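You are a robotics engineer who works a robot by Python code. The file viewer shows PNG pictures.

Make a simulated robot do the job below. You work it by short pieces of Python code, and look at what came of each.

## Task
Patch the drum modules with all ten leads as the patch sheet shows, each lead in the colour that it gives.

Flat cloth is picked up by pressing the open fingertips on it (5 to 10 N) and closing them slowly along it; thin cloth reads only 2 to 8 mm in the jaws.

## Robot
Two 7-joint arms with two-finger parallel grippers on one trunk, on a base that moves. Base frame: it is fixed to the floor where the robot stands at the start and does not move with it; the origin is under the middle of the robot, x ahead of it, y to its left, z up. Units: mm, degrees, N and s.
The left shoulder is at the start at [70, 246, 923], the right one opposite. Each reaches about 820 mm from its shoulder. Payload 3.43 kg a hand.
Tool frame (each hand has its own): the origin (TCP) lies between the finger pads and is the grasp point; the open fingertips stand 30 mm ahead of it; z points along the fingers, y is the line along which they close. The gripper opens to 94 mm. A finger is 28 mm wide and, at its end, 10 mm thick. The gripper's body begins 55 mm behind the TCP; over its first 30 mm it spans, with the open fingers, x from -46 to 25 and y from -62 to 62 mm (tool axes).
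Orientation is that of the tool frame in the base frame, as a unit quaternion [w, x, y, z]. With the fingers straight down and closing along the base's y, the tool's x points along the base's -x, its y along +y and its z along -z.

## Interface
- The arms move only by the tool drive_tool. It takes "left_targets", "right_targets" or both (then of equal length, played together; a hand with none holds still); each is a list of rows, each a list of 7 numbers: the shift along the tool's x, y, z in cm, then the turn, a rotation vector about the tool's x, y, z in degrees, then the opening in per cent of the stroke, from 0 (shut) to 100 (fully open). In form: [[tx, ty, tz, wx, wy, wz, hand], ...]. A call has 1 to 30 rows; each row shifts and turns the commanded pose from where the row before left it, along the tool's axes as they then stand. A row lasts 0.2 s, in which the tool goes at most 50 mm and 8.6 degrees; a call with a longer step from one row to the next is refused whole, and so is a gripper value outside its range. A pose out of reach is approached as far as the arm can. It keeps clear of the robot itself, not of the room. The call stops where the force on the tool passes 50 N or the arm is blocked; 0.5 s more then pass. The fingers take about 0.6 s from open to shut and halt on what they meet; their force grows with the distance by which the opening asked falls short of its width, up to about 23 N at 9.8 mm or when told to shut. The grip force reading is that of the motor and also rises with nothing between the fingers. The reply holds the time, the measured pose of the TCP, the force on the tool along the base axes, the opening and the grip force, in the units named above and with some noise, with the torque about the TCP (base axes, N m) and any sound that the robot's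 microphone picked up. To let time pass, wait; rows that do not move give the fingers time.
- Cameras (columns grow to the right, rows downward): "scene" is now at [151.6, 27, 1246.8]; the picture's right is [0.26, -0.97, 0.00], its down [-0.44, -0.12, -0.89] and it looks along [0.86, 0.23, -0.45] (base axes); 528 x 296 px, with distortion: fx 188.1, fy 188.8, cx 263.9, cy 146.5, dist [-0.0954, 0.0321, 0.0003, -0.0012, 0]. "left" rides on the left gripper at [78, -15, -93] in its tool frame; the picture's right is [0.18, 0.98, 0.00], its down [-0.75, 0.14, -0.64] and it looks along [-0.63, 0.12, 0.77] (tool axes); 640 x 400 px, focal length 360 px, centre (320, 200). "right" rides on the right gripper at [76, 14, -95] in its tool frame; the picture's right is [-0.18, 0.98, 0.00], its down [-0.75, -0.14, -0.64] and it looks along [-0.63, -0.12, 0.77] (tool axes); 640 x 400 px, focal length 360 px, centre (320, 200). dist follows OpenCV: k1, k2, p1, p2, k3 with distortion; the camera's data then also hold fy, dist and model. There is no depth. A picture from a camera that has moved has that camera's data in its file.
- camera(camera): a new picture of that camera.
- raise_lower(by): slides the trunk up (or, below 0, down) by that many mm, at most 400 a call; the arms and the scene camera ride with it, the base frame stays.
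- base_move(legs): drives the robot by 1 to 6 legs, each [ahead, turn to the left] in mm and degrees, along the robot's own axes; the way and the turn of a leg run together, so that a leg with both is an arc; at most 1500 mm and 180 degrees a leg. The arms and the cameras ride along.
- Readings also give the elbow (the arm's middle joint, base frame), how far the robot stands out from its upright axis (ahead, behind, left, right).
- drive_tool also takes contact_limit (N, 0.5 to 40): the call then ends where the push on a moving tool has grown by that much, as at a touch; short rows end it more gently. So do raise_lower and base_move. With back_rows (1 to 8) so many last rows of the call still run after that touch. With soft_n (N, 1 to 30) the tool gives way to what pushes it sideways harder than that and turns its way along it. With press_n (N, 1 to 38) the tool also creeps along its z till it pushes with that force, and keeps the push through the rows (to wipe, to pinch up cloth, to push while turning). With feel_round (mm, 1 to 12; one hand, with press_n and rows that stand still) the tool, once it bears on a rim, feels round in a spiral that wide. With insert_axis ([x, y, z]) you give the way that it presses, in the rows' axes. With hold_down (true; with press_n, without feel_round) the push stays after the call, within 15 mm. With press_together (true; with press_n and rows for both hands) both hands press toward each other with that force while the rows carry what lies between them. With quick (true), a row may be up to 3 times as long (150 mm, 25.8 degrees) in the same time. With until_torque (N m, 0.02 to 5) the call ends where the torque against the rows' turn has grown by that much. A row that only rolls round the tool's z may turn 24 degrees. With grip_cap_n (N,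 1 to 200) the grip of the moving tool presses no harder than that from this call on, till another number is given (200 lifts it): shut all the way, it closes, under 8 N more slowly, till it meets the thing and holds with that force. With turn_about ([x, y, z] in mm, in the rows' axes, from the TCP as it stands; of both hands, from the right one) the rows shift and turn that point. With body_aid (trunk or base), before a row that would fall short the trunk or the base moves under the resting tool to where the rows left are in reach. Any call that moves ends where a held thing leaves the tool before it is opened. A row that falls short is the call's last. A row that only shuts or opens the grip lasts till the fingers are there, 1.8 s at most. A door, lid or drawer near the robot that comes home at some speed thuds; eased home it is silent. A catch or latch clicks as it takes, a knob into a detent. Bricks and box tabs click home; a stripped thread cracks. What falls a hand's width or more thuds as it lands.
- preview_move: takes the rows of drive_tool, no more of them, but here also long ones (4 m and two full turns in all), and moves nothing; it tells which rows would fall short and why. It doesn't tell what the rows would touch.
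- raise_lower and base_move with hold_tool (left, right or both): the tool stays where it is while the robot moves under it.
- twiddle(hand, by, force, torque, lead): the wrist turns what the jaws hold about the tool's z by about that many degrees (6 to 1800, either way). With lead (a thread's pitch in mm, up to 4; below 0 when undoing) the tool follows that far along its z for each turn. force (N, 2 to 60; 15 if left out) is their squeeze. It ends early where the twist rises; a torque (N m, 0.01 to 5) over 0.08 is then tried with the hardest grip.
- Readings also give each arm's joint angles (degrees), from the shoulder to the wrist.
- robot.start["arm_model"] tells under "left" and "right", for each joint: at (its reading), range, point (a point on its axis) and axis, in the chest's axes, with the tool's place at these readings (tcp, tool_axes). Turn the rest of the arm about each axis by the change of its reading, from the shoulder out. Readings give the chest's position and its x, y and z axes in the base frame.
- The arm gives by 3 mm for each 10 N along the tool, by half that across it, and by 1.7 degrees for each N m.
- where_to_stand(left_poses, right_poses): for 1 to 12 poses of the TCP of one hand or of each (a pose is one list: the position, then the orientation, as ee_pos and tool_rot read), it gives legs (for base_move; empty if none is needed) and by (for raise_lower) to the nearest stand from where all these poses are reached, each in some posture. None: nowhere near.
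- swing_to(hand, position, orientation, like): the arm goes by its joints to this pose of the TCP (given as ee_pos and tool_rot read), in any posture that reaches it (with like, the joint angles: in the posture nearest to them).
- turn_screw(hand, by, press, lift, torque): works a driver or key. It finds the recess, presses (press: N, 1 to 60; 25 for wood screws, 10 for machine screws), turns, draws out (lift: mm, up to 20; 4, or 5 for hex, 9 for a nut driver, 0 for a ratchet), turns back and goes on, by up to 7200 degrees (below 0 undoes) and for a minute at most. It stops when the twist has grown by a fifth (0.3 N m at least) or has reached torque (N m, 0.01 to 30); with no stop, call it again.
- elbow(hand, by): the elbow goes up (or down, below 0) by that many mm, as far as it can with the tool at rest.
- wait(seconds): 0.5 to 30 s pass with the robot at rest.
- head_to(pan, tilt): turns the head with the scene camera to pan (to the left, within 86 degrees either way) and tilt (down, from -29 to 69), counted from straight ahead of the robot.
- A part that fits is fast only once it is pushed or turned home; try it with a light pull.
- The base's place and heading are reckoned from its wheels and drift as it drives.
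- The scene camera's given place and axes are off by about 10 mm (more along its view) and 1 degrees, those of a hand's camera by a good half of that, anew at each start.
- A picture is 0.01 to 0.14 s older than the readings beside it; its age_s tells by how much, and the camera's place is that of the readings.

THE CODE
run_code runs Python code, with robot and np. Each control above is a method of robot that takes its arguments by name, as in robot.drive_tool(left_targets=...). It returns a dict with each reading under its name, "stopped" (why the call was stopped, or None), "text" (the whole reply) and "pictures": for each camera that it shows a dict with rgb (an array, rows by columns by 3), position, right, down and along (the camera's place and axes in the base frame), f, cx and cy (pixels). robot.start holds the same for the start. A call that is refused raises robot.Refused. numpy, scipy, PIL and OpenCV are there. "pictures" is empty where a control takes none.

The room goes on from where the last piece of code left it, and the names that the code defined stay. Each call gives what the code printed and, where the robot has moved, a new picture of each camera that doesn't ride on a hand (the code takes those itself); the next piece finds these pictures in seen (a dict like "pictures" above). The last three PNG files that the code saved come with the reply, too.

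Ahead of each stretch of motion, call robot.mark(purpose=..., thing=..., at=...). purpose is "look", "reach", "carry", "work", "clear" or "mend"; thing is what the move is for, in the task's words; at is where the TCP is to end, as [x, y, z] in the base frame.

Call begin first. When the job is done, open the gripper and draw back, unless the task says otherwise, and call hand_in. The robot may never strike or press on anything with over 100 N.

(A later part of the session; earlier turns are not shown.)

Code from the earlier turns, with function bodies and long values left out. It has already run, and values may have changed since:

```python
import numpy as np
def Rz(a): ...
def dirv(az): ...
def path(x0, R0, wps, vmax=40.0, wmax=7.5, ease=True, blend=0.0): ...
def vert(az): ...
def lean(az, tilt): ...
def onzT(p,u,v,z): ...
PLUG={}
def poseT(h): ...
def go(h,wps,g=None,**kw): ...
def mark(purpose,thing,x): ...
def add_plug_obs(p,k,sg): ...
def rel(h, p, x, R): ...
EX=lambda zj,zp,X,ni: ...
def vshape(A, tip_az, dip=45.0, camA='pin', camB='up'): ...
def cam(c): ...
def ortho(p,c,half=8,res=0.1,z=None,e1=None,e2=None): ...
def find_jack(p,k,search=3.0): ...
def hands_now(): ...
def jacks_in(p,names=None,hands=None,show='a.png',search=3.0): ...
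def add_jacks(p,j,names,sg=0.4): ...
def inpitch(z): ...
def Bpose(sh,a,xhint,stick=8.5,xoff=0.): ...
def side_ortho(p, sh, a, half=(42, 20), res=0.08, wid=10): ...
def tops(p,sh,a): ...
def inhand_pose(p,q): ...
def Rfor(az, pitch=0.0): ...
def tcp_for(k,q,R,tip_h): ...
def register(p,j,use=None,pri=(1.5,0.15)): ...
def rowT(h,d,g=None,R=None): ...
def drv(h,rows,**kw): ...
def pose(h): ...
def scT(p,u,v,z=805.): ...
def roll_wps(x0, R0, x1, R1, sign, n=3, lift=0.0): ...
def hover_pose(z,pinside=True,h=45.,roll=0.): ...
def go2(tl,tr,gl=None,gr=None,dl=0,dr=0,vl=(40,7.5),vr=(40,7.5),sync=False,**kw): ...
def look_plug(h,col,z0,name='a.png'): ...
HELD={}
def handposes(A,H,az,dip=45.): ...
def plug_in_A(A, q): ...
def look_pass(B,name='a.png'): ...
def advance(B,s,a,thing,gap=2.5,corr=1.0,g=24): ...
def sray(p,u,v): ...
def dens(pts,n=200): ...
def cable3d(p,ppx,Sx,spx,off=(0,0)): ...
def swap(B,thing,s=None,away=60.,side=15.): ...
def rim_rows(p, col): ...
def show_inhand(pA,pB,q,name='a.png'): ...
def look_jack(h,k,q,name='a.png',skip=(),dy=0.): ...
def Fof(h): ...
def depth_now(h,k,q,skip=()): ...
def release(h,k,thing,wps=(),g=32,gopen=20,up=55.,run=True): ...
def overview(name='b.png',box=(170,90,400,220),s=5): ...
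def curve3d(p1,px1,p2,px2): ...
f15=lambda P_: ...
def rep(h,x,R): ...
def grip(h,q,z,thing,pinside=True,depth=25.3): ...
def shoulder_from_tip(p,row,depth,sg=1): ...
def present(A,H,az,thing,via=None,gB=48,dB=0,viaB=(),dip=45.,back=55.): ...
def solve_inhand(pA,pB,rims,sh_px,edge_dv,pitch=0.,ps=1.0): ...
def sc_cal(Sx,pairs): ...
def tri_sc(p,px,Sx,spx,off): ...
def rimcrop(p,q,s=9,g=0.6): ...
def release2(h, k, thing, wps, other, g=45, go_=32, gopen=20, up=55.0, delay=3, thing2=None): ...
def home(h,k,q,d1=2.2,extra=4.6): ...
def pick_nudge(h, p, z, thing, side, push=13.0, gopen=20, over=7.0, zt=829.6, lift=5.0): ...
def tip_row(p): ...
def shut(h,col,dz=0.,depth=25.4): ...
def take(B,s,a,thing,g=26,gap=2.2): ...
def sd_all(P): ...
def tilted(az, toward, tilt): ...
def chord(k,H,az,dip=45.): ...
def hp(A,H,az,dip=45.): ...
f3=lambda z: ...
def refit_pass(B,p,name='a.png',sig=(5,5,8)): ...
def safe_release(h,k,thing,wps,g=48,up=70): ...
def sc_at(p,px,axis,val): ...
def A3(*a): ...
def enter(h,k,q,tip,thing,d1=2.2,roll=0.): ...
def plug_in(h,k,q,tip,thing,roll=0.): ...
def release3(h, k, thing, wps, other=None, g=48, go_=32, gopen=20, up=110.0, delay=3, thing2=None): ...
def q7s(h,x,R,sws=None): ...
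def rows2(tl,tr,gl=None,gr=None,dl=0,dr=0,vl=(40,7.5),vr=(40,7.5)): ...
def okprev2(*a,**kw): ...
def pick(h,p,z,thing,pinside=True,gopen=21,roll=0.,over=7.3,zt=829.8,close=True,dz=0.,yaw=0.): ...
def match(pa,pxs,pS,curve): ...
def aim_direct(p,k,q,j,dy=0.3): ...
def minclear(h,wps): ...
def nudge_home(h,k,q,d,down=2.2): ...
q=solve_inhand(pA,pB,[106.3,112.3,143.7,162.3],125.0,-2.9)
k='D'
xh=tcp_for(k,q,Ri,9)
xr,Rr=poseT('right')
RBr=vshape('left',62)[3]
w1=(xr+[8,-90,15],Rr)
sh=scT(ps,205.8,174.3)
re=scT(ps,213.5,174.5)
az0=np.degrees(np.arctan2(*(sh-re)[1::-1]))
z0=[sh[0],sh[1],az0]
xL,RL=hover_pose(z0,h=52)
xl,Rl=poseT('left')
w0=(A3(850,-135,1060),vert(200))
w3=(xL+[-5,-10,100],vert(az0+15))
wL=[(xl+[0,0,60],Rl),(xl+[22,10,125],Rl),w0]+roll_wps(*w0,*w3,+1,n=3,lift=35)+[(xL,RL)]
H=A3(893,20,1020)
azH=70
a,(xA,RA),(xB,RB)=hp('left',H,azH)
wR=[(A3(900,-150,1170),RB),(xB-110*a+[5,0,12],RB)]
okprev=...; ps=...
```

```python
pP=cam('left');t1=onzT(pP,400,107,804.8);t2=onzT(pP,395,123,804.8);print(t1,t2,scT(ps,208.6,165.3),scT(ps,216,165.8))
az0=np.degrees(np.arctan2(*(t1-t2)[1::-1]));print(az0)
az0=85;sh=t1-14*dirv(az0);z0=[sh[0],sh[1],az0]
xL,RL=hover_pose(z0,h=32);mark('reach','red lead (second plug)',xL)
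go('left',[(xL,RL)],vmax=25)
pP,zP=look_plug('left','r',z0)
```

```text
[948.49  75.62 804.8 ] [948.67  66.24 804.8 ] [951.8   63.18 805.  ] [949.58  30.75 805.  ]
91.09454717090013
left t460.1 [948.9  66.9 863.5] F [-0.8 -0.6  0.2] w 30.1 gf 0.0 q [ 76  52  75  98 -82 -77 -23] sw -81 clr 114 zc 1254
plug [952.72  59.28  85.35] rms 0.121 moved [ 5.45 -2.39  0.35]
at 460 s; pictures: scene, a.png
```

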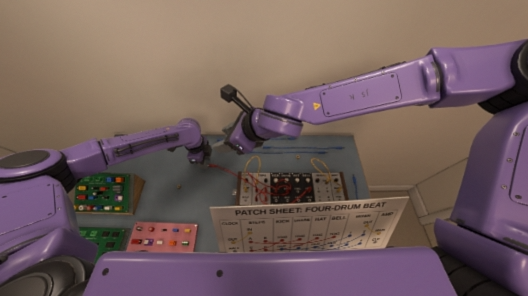

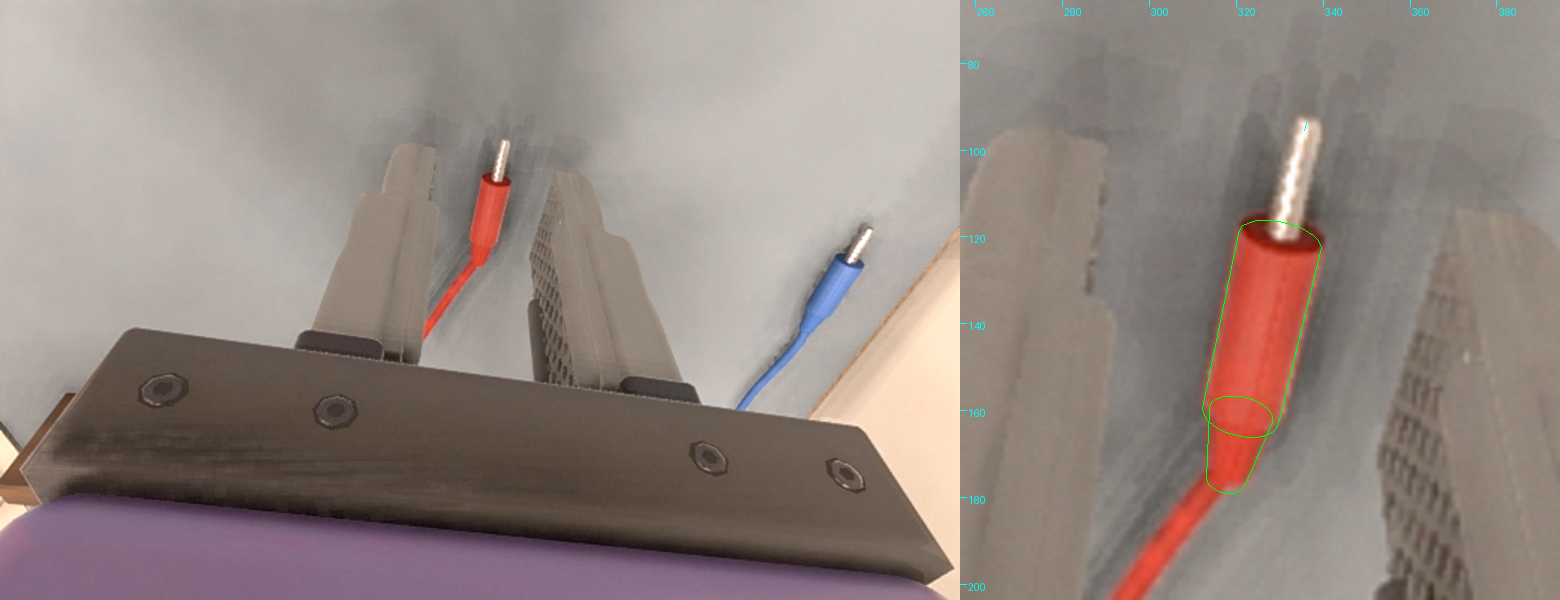

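```python
pP,zP=look_plug('left','r',zP);zP2=zP+np.r_[dirv(zP[2])[:2]*0.8,0]
c=pick('left',pP,zP2,'red lead',gopen=23,over=7.3)
tip_row(c).save('c.png')
```

```text
plug [952.73  59.3   85.32] rms 0.12 moved [ 0.01  0.02 -0.03]
left t461.1 [953.7  66.5 831. ] F [0.2 1.  5.4] w 21.9 gf 0.1 q [ 74  48  73  92 -84 -73 -25] sw -79 clr 109 zc 1254
in hand [-9.54 -0.04 25.6 ] axis [1.   0.02 0.01] rms 0.134
left t461.6 [953.2  66.5 830.9] F [0.1 0.7 3.4] w 8.7 gf 22.2 q [ 74  48  73  92 -84 -73 -25] sw -79 clr 109 zc 1254
at 462 s; pictures: scene, a.png, c.png
```

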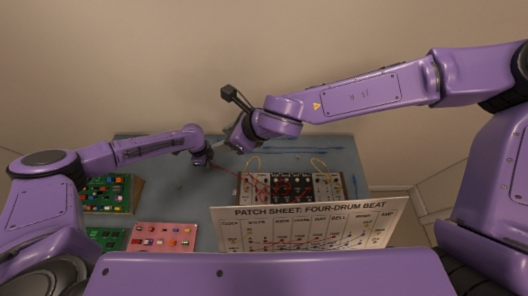

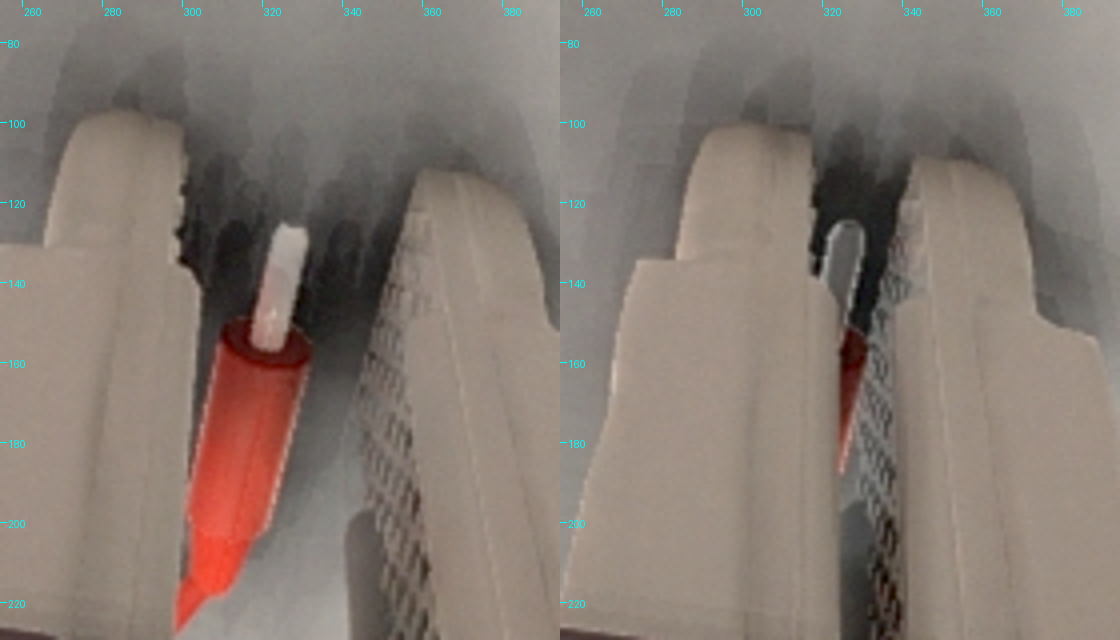

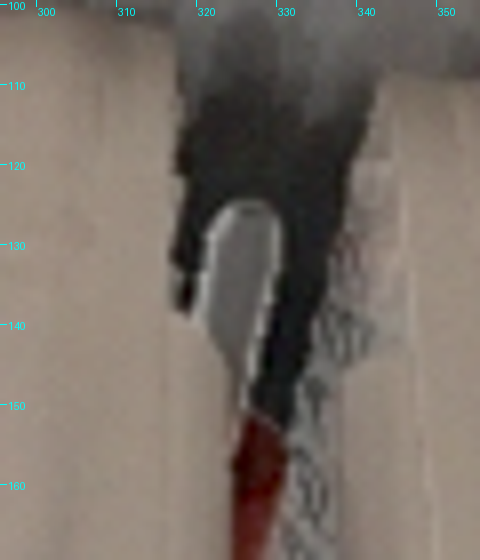

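```python
HELD['left']['s']=np.array([shoulder_from_tip(c,124.3,25.8),0,25.8]);print(HELD['left'])
H=A3(914,8,1022);azH=60;print(chord('D',H,azH))
x,R=poseT('left')
pB,s_,a_=present('left',H,azH,'red lead',via=[(x+[-3,-6,45],R)],dB=3)
```

```text
{'s': array([-6.33,  0.  , 25.8 ]), 'sg': 1, 'col': 'r'}
260.83843141202584
left preview: every row is in reach
right preview: every row is in reach
left t464.2 [ 925.3   28.3 1034. ] F [ 0.2 -0.5 -0.9] w 8.7 gf 22.9 q [ 78  60  91  95 -22 -96 -64] sw -89 clr 70 zc 1256
right t464.2 [ 882.2  -50.5 1088.2] F [-0.2  0.4  0. ] w 44.9 gf 0.1 q [115  15  65 118  49  38  56] sw 61 clr 85 zc 1256
offset [1.58 0.37] rms 0.08 in taker [-0.29 -0.84 96.75] [-0.  0.  1.]
at 464 s; pictures: scene, a.png
```

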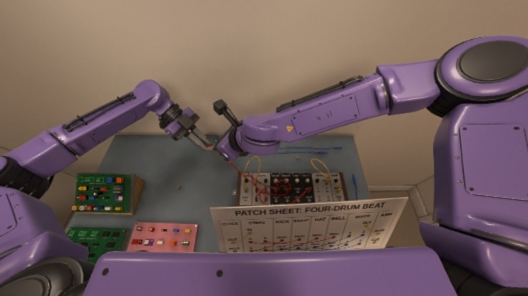

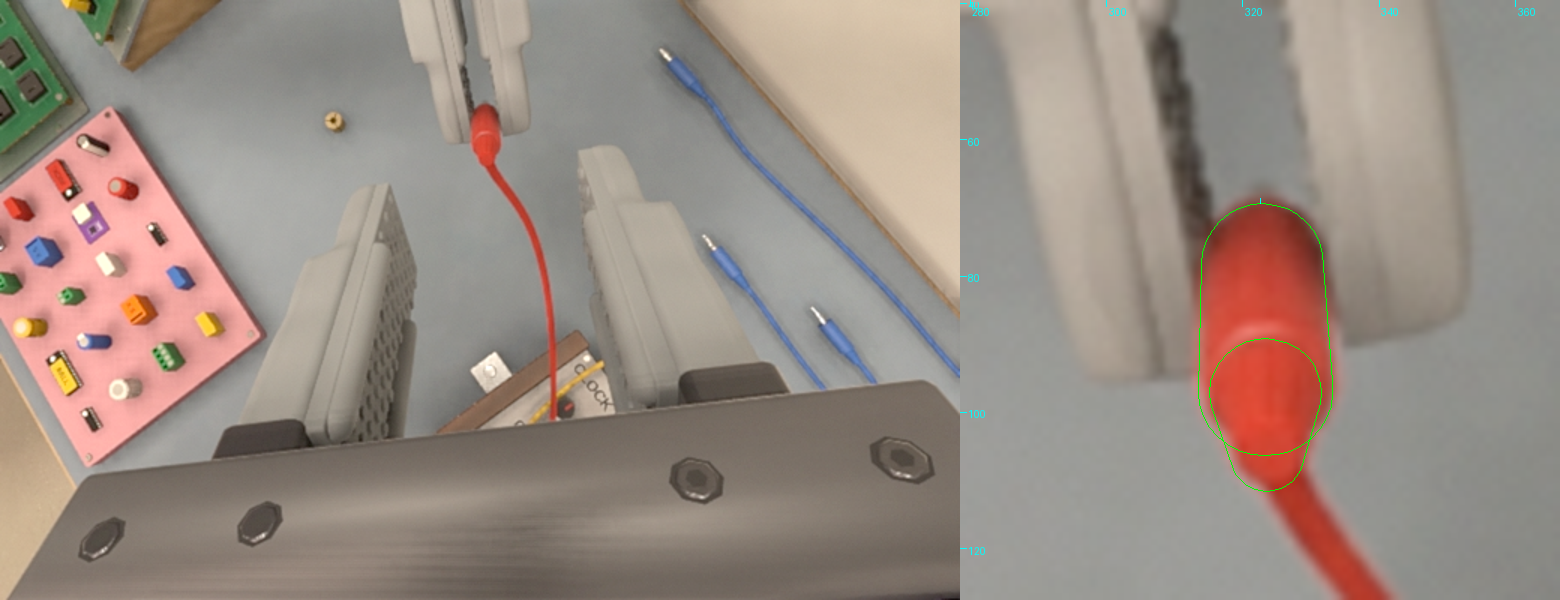

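```python
pA,pB=take('right',s_,a_,'red lead',gap=3.4,g=28)
```

```text
right t465.5 [ 901.4  -14.9 1046.5] F [ 0.8 -0.7  0.1] w 25.9 gf 0.1 q [107   7  64 107  45  36  58] sw 62 clr 76 zc 1256
offset [ 1.05 -0.09] rms 0.105 in taker [ 0.41 -0.18 39.99] [-0.  0.  1.]
right t466.5 [ 900.6  -13.8 1047. ] F [ 0.  -0.2  0.2] w 8.9 gf 22.9 q [107   7  64 107  44  37  58] sw 62 clr 76 zc 1256
left t468.5 [ 950.1   74.8 1067.2] F [-0.3 -0.3  0.4] w 30.0 gf 0.1 q [  83   60   90   86  -14 -108  -62] sw -88 clr 43 zc 1256
right t468.5 [ 900.7  -13.9 1047.1] F [-0.2 -0.7 -0.9] w 8.9 gf 22.8 q [107   7  64 107  44  37  58] sw 62 clr 76 zc 1256
(np.float64(119.351821528311), 326)
A finger marks [[300.64151877683594, 141.70951116046066], [332.5214916684433, 147.4335150512031], [303.1386686797624, 118.4623968481559], [331.88352233901804, 123.83899435811281]] A shoulder [320.67 116.06] B rims [112.19 119.41 153.16 173.07]
at 469 s; pictures: scene, b.png, a.png
```

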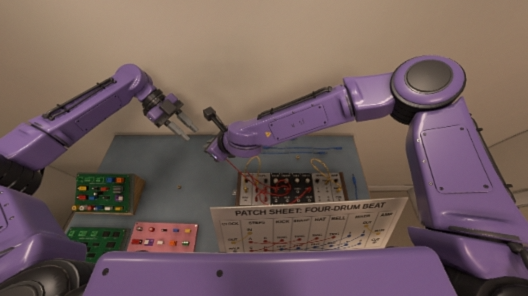

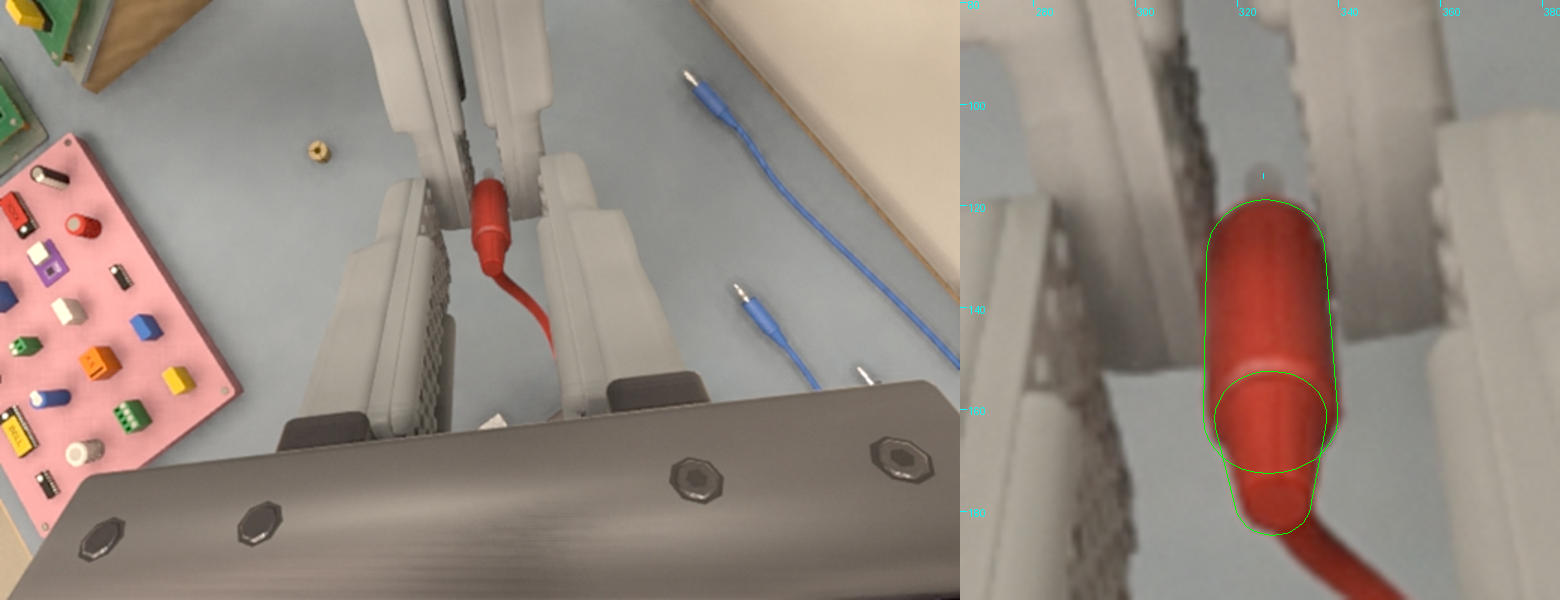

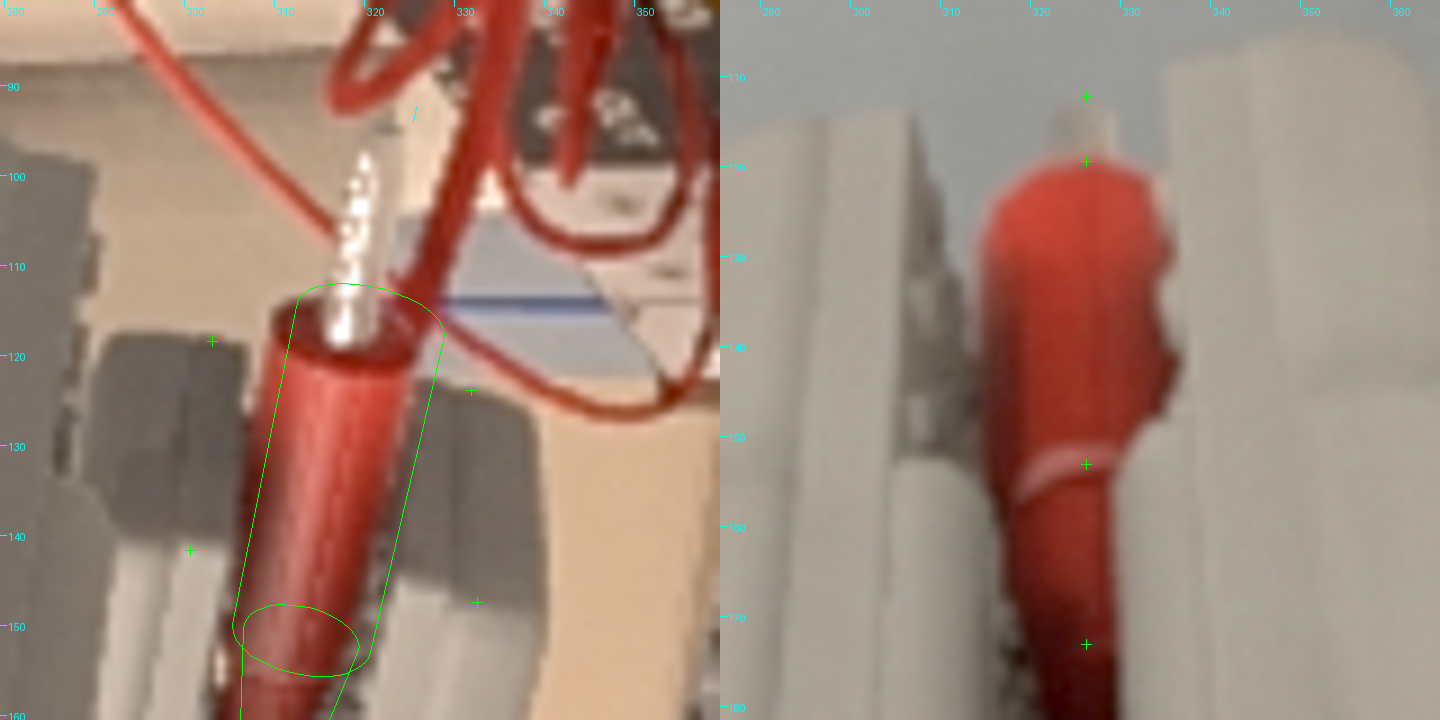

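```python
q=solve_inhand(pA,pB,[112.3,119.2,153.5,None],117.8,-1.2)
k='HT';Ri=Rfor(175,q[2]);xh=tcp_for(k,q,Ri,9)
wR=[(A3(905,-105,1075),tilted(110,60,22)),(A3(898,-215,1070),vert(156)),(A3(866,-292,1030),tilted(175,180,6)),(A3(829,-300,985),tilted(175,180,7)),(xh+[1,0,35],tilted(175,180,2)),(xh,Ri)]
z0=PLUG['b3L'].copy();xL,RL=hover_pose(z0,h=60)
wL=[(A3(1000,-20,1030),lean(80,-15)),(xL+[0,5,50],RL),(xL,RL)]
print(minclear('right',wR),minclear('left',wL))
if okprev2(wL,wR,dl=12,vr=(32,7.5)):
    mark('carry','red lead',xh)
    go2(wL,wR,gl=32,gr=0,dl=12,vr=(32,7.5))
    pJ,tip,j=look_jack('right',k,q,dy=0.1);rimcrop(pJ,q).save('c.png');overview()
    if k in j: print(aim_direct(pJ,k,q,j,0.1))
```

```text
in hand [ 0.81 39.05 -0.08] res [-0.41  0.3  -0.19  0.02 -0.08]
(np.float64(51.1), 36, 43) (np.float64(39.2), 17, 21)
preview2: every row is in reach
left t473.7 [1019.7  -83.2  890.6] F [0.1 0.3 0.6] w 30.0 gf 0.1 q [ 83  21  71  74 -68 -80 -14] sw -78 clr 42 zc 1251
right t473.7 [ 821.8 -300.7  908.2] F [ 0.2 -0.3  0.7] w 8.9 gf 23.0 q [115  25  36 125  74  50 -99] sw 50 clr 68 zc 1251
{'HT': ([-0.1, 1.6], 1.18), 'HO': ([-0.3, 1.8], 1.41), 'BO': ([-0.1, 1.5], 1.32), 'M1': ([0.1, 1.7], 0.63), 'M2': ([0.0, 1.6], 0.6), 'M3': ([-0.1, 1.8], 0.62), 'M4': ([0.2, 1.7], 0.62)}
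aim HT [-0.1  1.6] 1.18
used ['HT', 'HO', 'BO', 'M1', 'M2', 'M3', 'M4'] e [ 0.32 -1.51  0.02 -0.02  0.05 -0.12] rms 0.25 tip-jack [ 0.96 -1.94  9.54] axis [ 0.  0. -1.] front row 120.0 model [112.  119.3 153.4 173.5]
[ 0.89 -1.83  9.58]
at 474 s; pictures: scene, a.png, c.png, b.png
```

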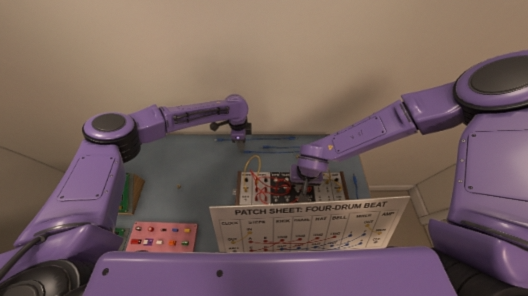

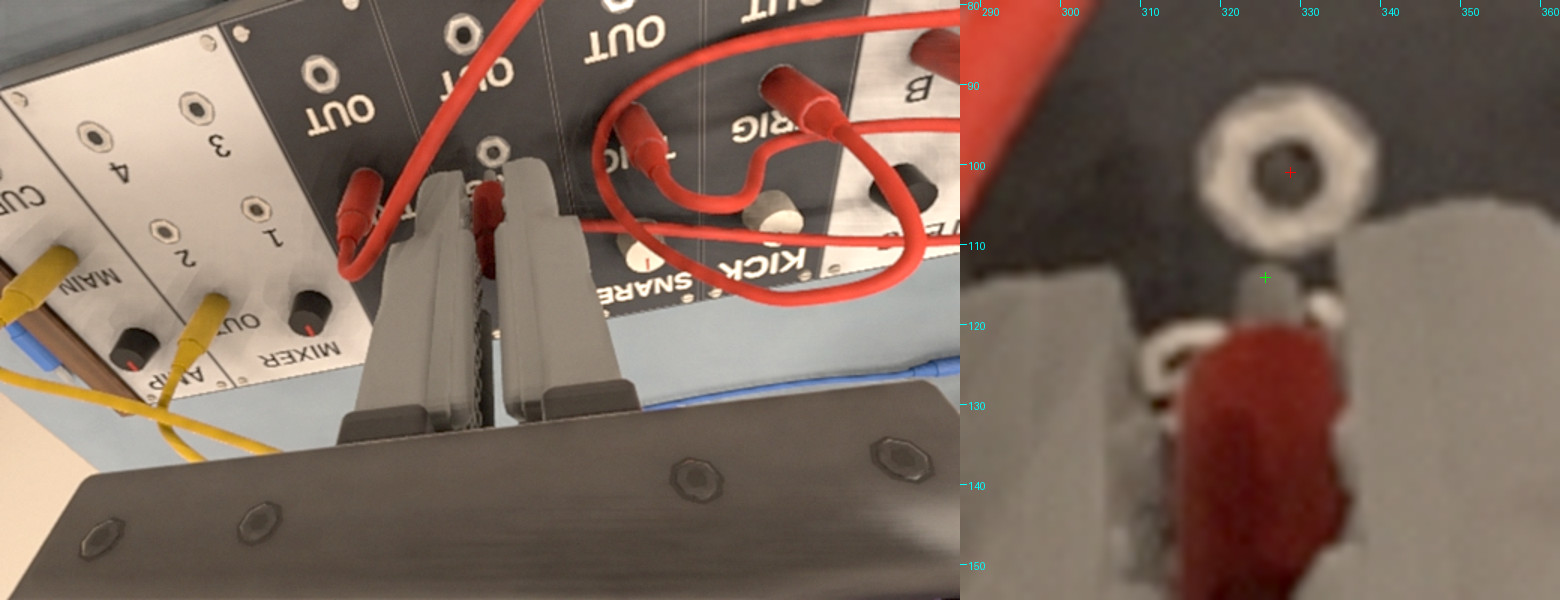

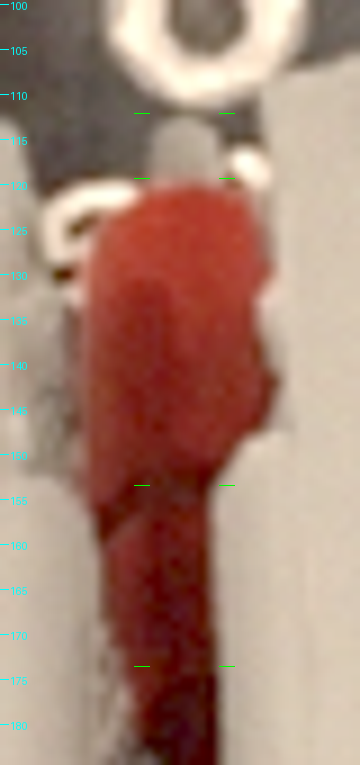

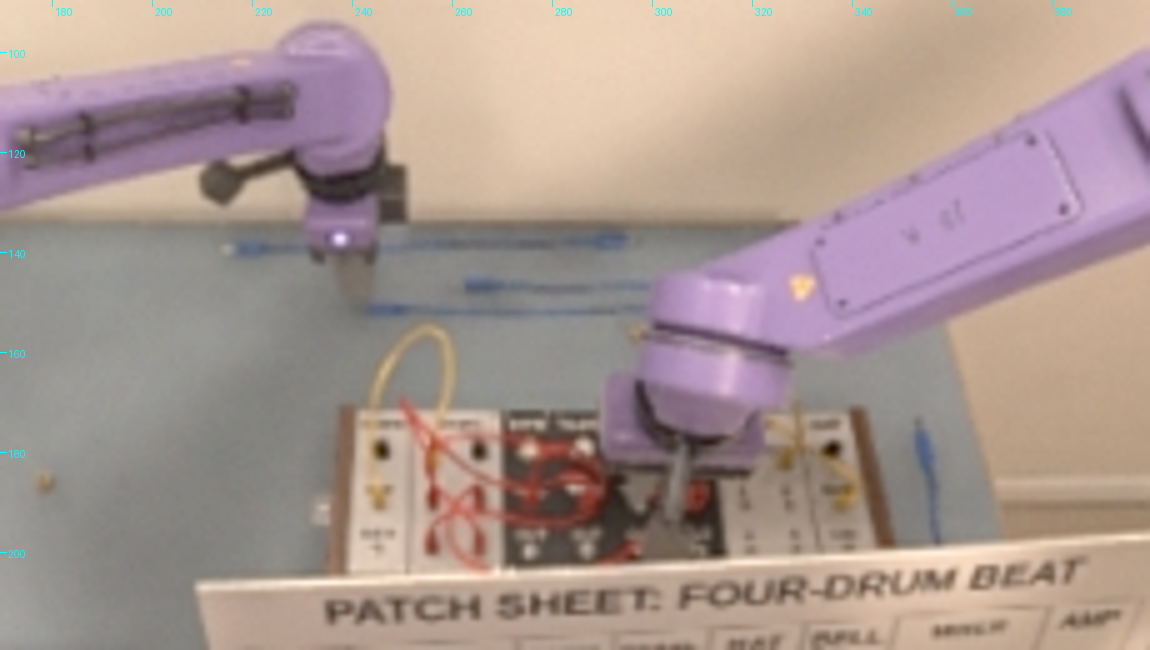

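```python
q=[q[0]-0.25,q[1],q[2]]
ok=plug_in('right',k,q,np.array([1.15,-1.75,9.55]),'red lead')
pP,zP=look_plug('left','b',z0)
```

```text
right t475.3 [ 818.9 -298.6  898. ] F [ 1.  -0.1  1.5] w 8.9 gf 22.8 q [114  24  36 124  72  49 -96] sw 49 clr 65 zc 1251
  mean F [0.35 0.15 1.73]
  tip-jack [-1.35 -0.03 -1.45] ['SO', 'HO', 'BO', 'M1', 'M2', 'M3', 'M4'] front row 119.7
right t477.0 [ 820.1 -298.9  884.7] F [-0.1 -3.  14.4] w 8.9 gf 22.8 q [111  23  36 122  70  48 -95] sw 49 clr 66 zc 1250
   >> None ['heard: snap']
  mean F [ 0.66 -2.4  14.61]
  tip-jack [ -0.47  -0.28 -14.11] ['SO', 'HO', 'BO', 'M1', 'M2', 'M3', 'M4'] front row 120.9
HOME
plug [1018.61  -86.7    88.91] rms 0.122 moved [0.3  0.56 0.13]
at 477 s; pictures: scene, c.png, a.png
```

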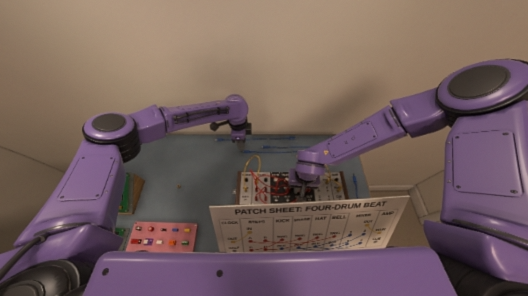

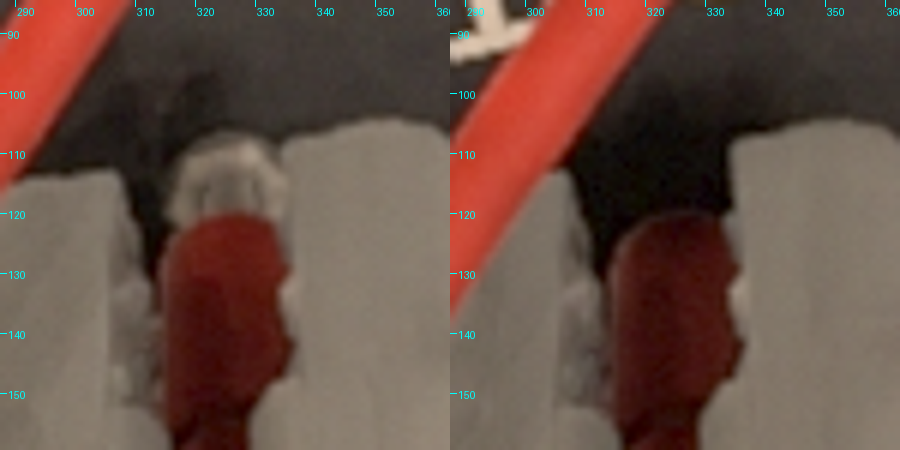

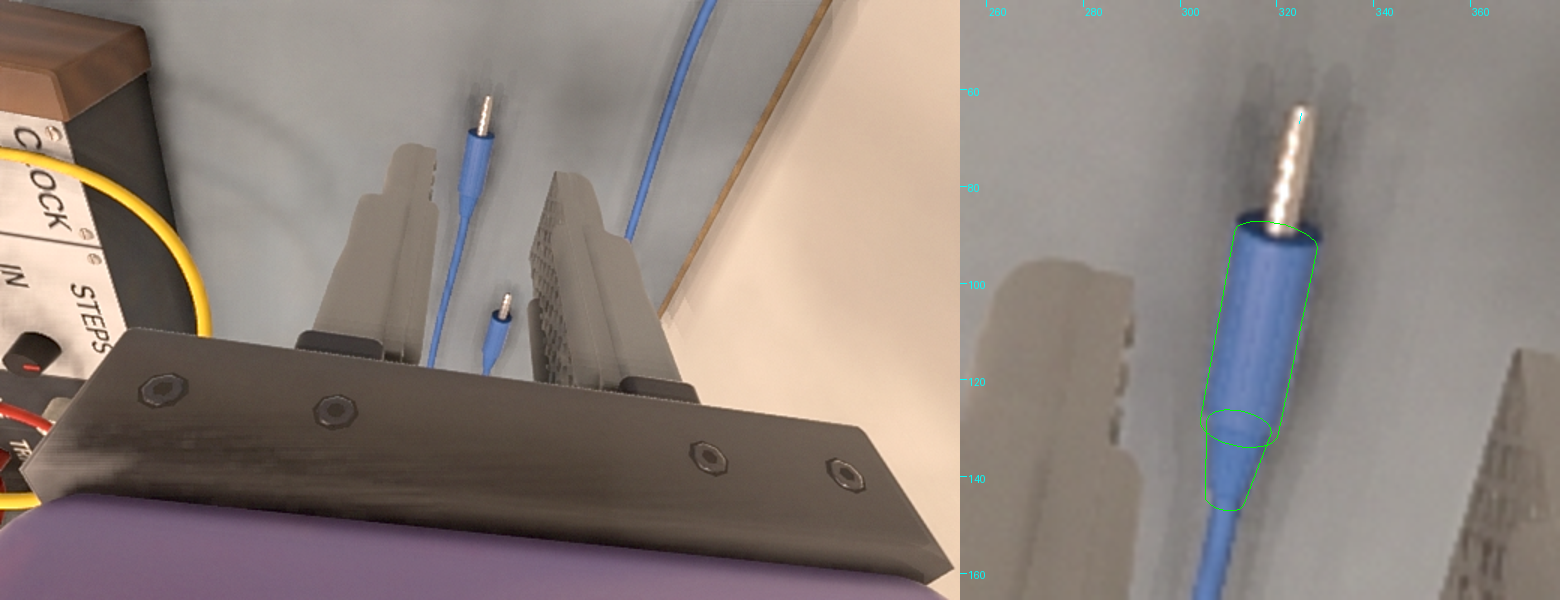

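```python
H=A3(1008,-125,1165);azH=90
a,(xA,RA),(xB,RB)=hp('left',H,azH)
print(q7s('left',xA,RA),'|',q7s('right',xB,RB),'|',q7s('right',xB-110*a,RB))
xr,Rr=poseT('right');w0=(xr+[35,5,165],Rr@Rz(8))
wR=[(xr+[0,0,60],Rr),(xr+[14,0,115],Rr),w0]+roll_wps(*w0,xB-115*a+[-10,0,0],RB,+1,n=3,lift=25)
mc=minclear('right',wR);print(mc)
if mc[0]>24:
  r=release3('right','HT','red lead',wR)
  if r:
    pP,zP=look_plug('left','b',zP);zP2=zP+np.r_[dirv(zP[2])[:2]*0.8,0]
    c=pick('left',pP,zP2,'blue lead',gopen=22,over=7.3)
    tip_row(c).save('c.png');ps=overview()
```

```text
-119:-9(c57 m17) -102:-19(c57 m39) -84:-32(c57 m50) -66:-46(c57 m48) -48:-62(c57 m35) -29:-78(c57 m27) | 18:-108(c57 m1) 59:-72(c57 m21) 78:-62(c57 m46) 96:-57(c43 m47) | 48:-89(c57 m6) 66:-77(c57 m27) 84:-69(c57 m48) 102:-65(c55 m38) 119:-67(c23 m18)
(np.float64(40.1), 9, 35)
right preview: every row is in reach
right t481.8 [ 997.6 -234.7 1271.2] F [0.4 0.3 0. ] w 45.3 gf 0.0 q [128  38  64  89 135  72 -76] sw 68 clr 63 zc 1252
plug [1018.84  -87.7    88.84] rms 0.122 moved [ 0.23 -1.   -0.07]
left t483.1 [1019.6  -78.8  830.7] F [ 1.  -0.6  1.1] w 20.9 gf 0.0 q [ 76  19  70  67 -73 -74 -19] sw -78 clr 44 zc 1252
in hand [-10.22  -1.57  25.6 ] axis [ 1. -0. -0.] rms 0.173
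left t484.1 [1019.6  -78.8  830.6] F [-0.4  0.4  0.3] w 8.9 gf 23.1 q [ 76  19  70  67 -73 -74 -19] sw -78 clr 44 zc 1252
at 484 s; pictures: scene, a.png, c.png, b.png
```

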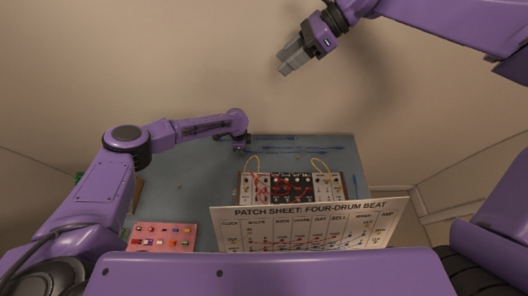

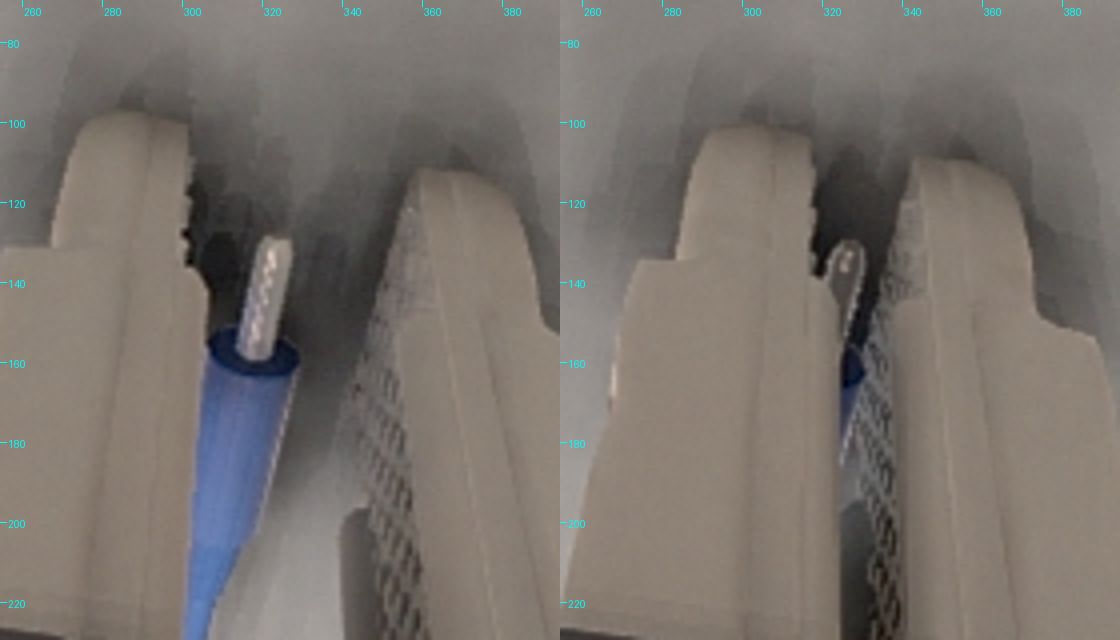

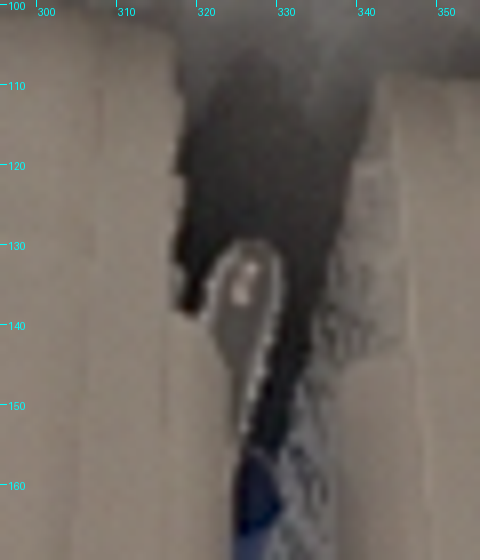

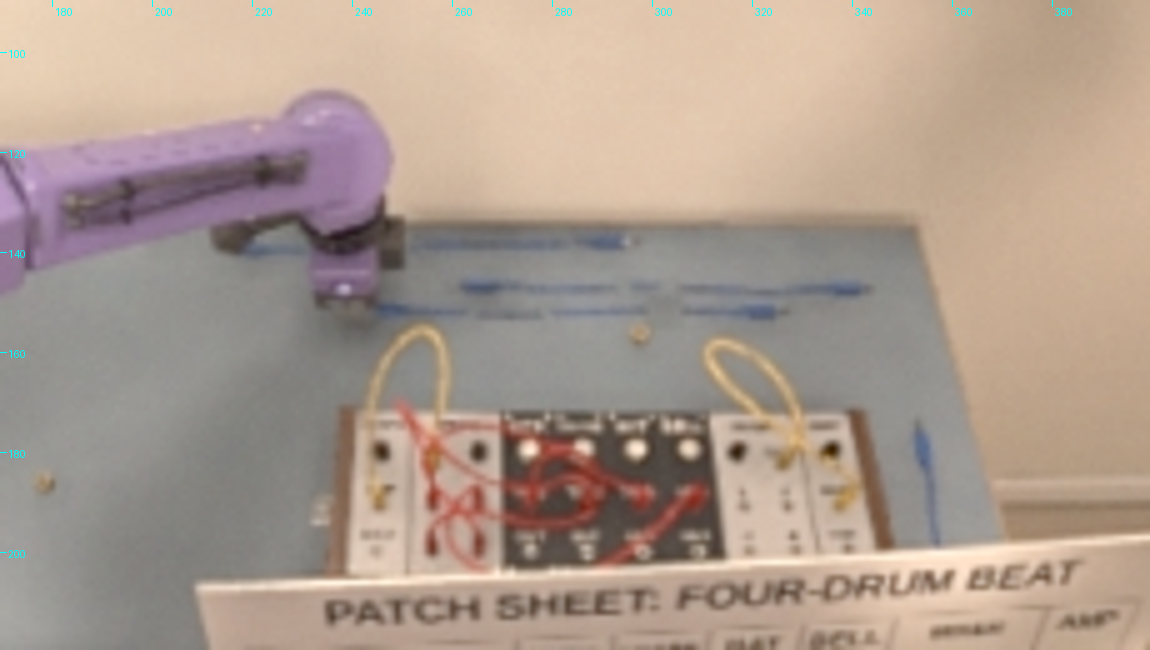

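```python
HELD['left']['s']=np.array([shoulder_from_tip(c,129.0,25.8),0,25.8]);print(HELD['left'])
x,R=poseT('left')
via=[(x+[2,-6,60],R),(A3(1023,-110,1010),lean(90,-15)),(A3(1020,-110,1125),lean(90,-35))]
pB,s_,a_=present('left',H,azH,'blue lead',via=via,dB=10);ps=overview(box=(170,60,400,220))
```

```text
{'s': array([-8.43,  0.  , 25.8 ]), 'sg': 1, 'col': 'b'}
left preview: every row is in reach
right preview: every row is in reach
left t487.3 [1005.3 -101.8 1177.7] F [ 0.3 -0.5  0.4] w 8.9 gf 23.0 q [ 91  46  98  94 -36 -77 -25] sw -95 clr 58 zc 1254
right t487.3 [1009.3 -190.5 1231.9] F [ 0.3  0.1 -0.5] w 45.3 gf 0.1 q [122  33  65  87 135  64 -73] sw 66 clr 54 zc 1254
offset [-0.72 -1.13] rms 0.058 in taker [ 0.38 -5.23 94.02] [ 0.01 -0.01  1.  ]
at 490 s; pictures: scene, a.png, b.png
```

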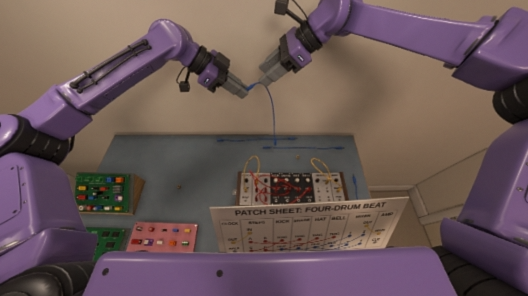

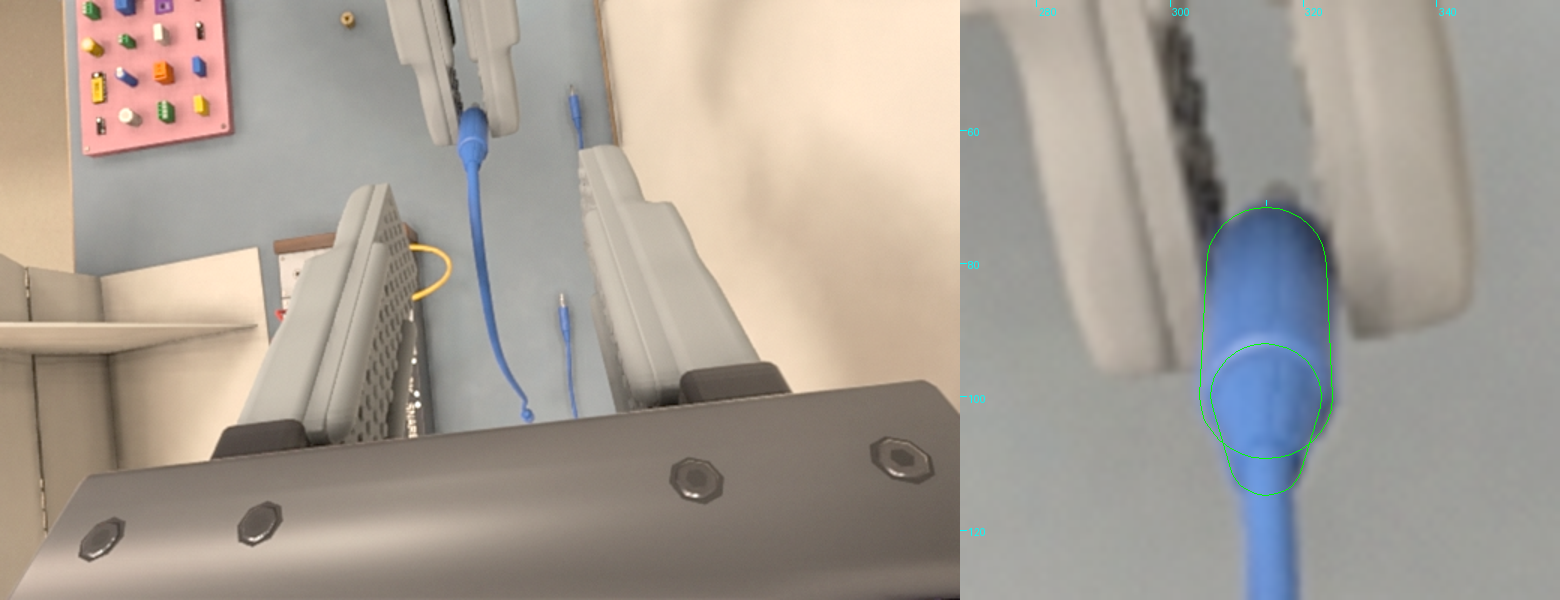

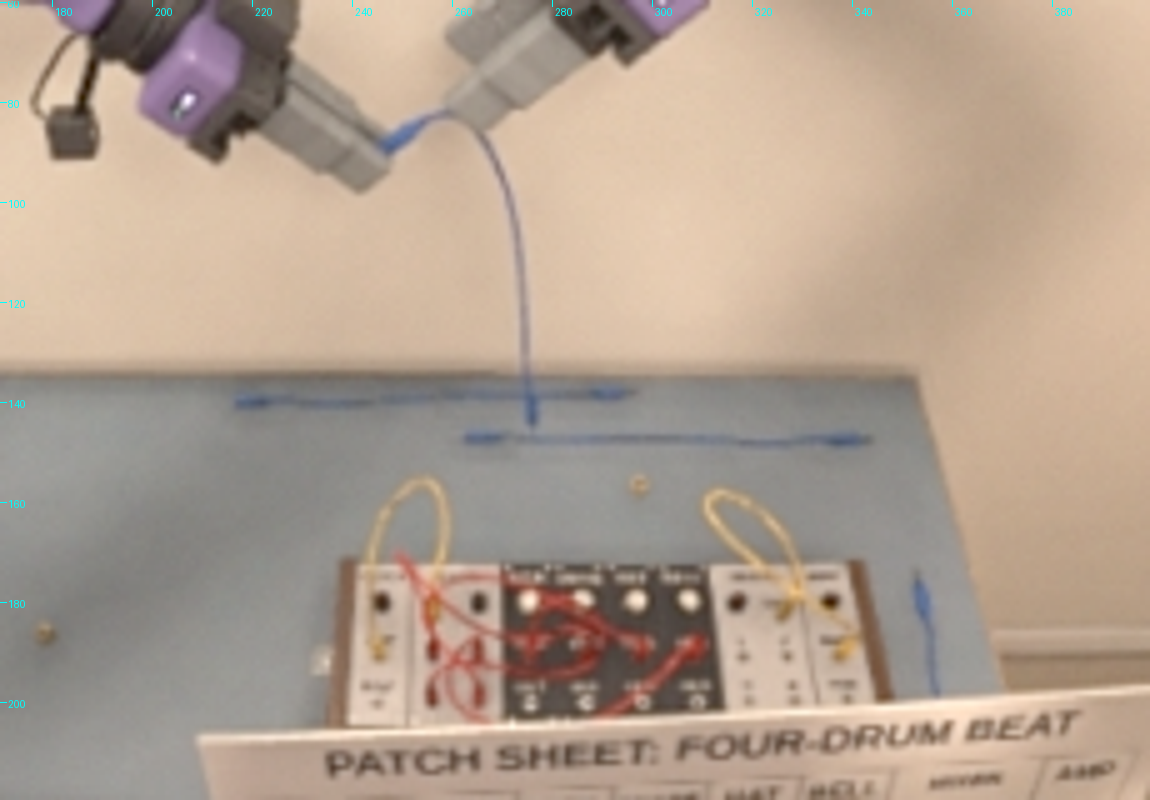

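```python
pA,pB=take('right',s_,a_,'blue lead',gap=4.2)
```

```text
right t491.9 [1004.7 -151.2 1193.9] F [-0.2 -0.2  0. ] w 24.2 gf 0.1 q [120  28  64  88 137  56 -69] sw 63 clr 59 zc 1252
offset [-0.77 -0.35] rms 0.115 in taker [-0.69  0.64 39.77] [ 0.01 -0.    1.  ]
right t493.1 [1006.  -151.5 1194.2] F [-0.4 -0.7  0.3] w 9.1 gf 22.9 q [119  27  64  88 137  56 -70] sw 63 clr 57 zc 1252
left t495.1 [1005.9  -49.7 1208.5] F [ 0.1 -0.8 -0.2] w 29.7 gf 0.2 q [ 94  52 100  93 -29 -85 -25] sw -96 clr 58 zc 1252
right t495.1 [1006.  -151.5 1194.1] F [-0.1 -0.4  0.3] w 9.0 gf 22.6 q [119  27  64  88 137  56 -70] sw 63 clr 57 zc 1252
(np.float64(121.32298545001122), 326)
A finger marks [[295.4951199393799, 151.1999223373898], [327.48241494473336, 156.40965490679346], [297.6623742190495, 126.85458585775427], [326.51196866353615, 131.80195289782642]] A shoulder [315.18 124.99] B rims [112.19 119.4  153.16 173.07]
at 495 s; pictures: scene, b.png, a.png
```

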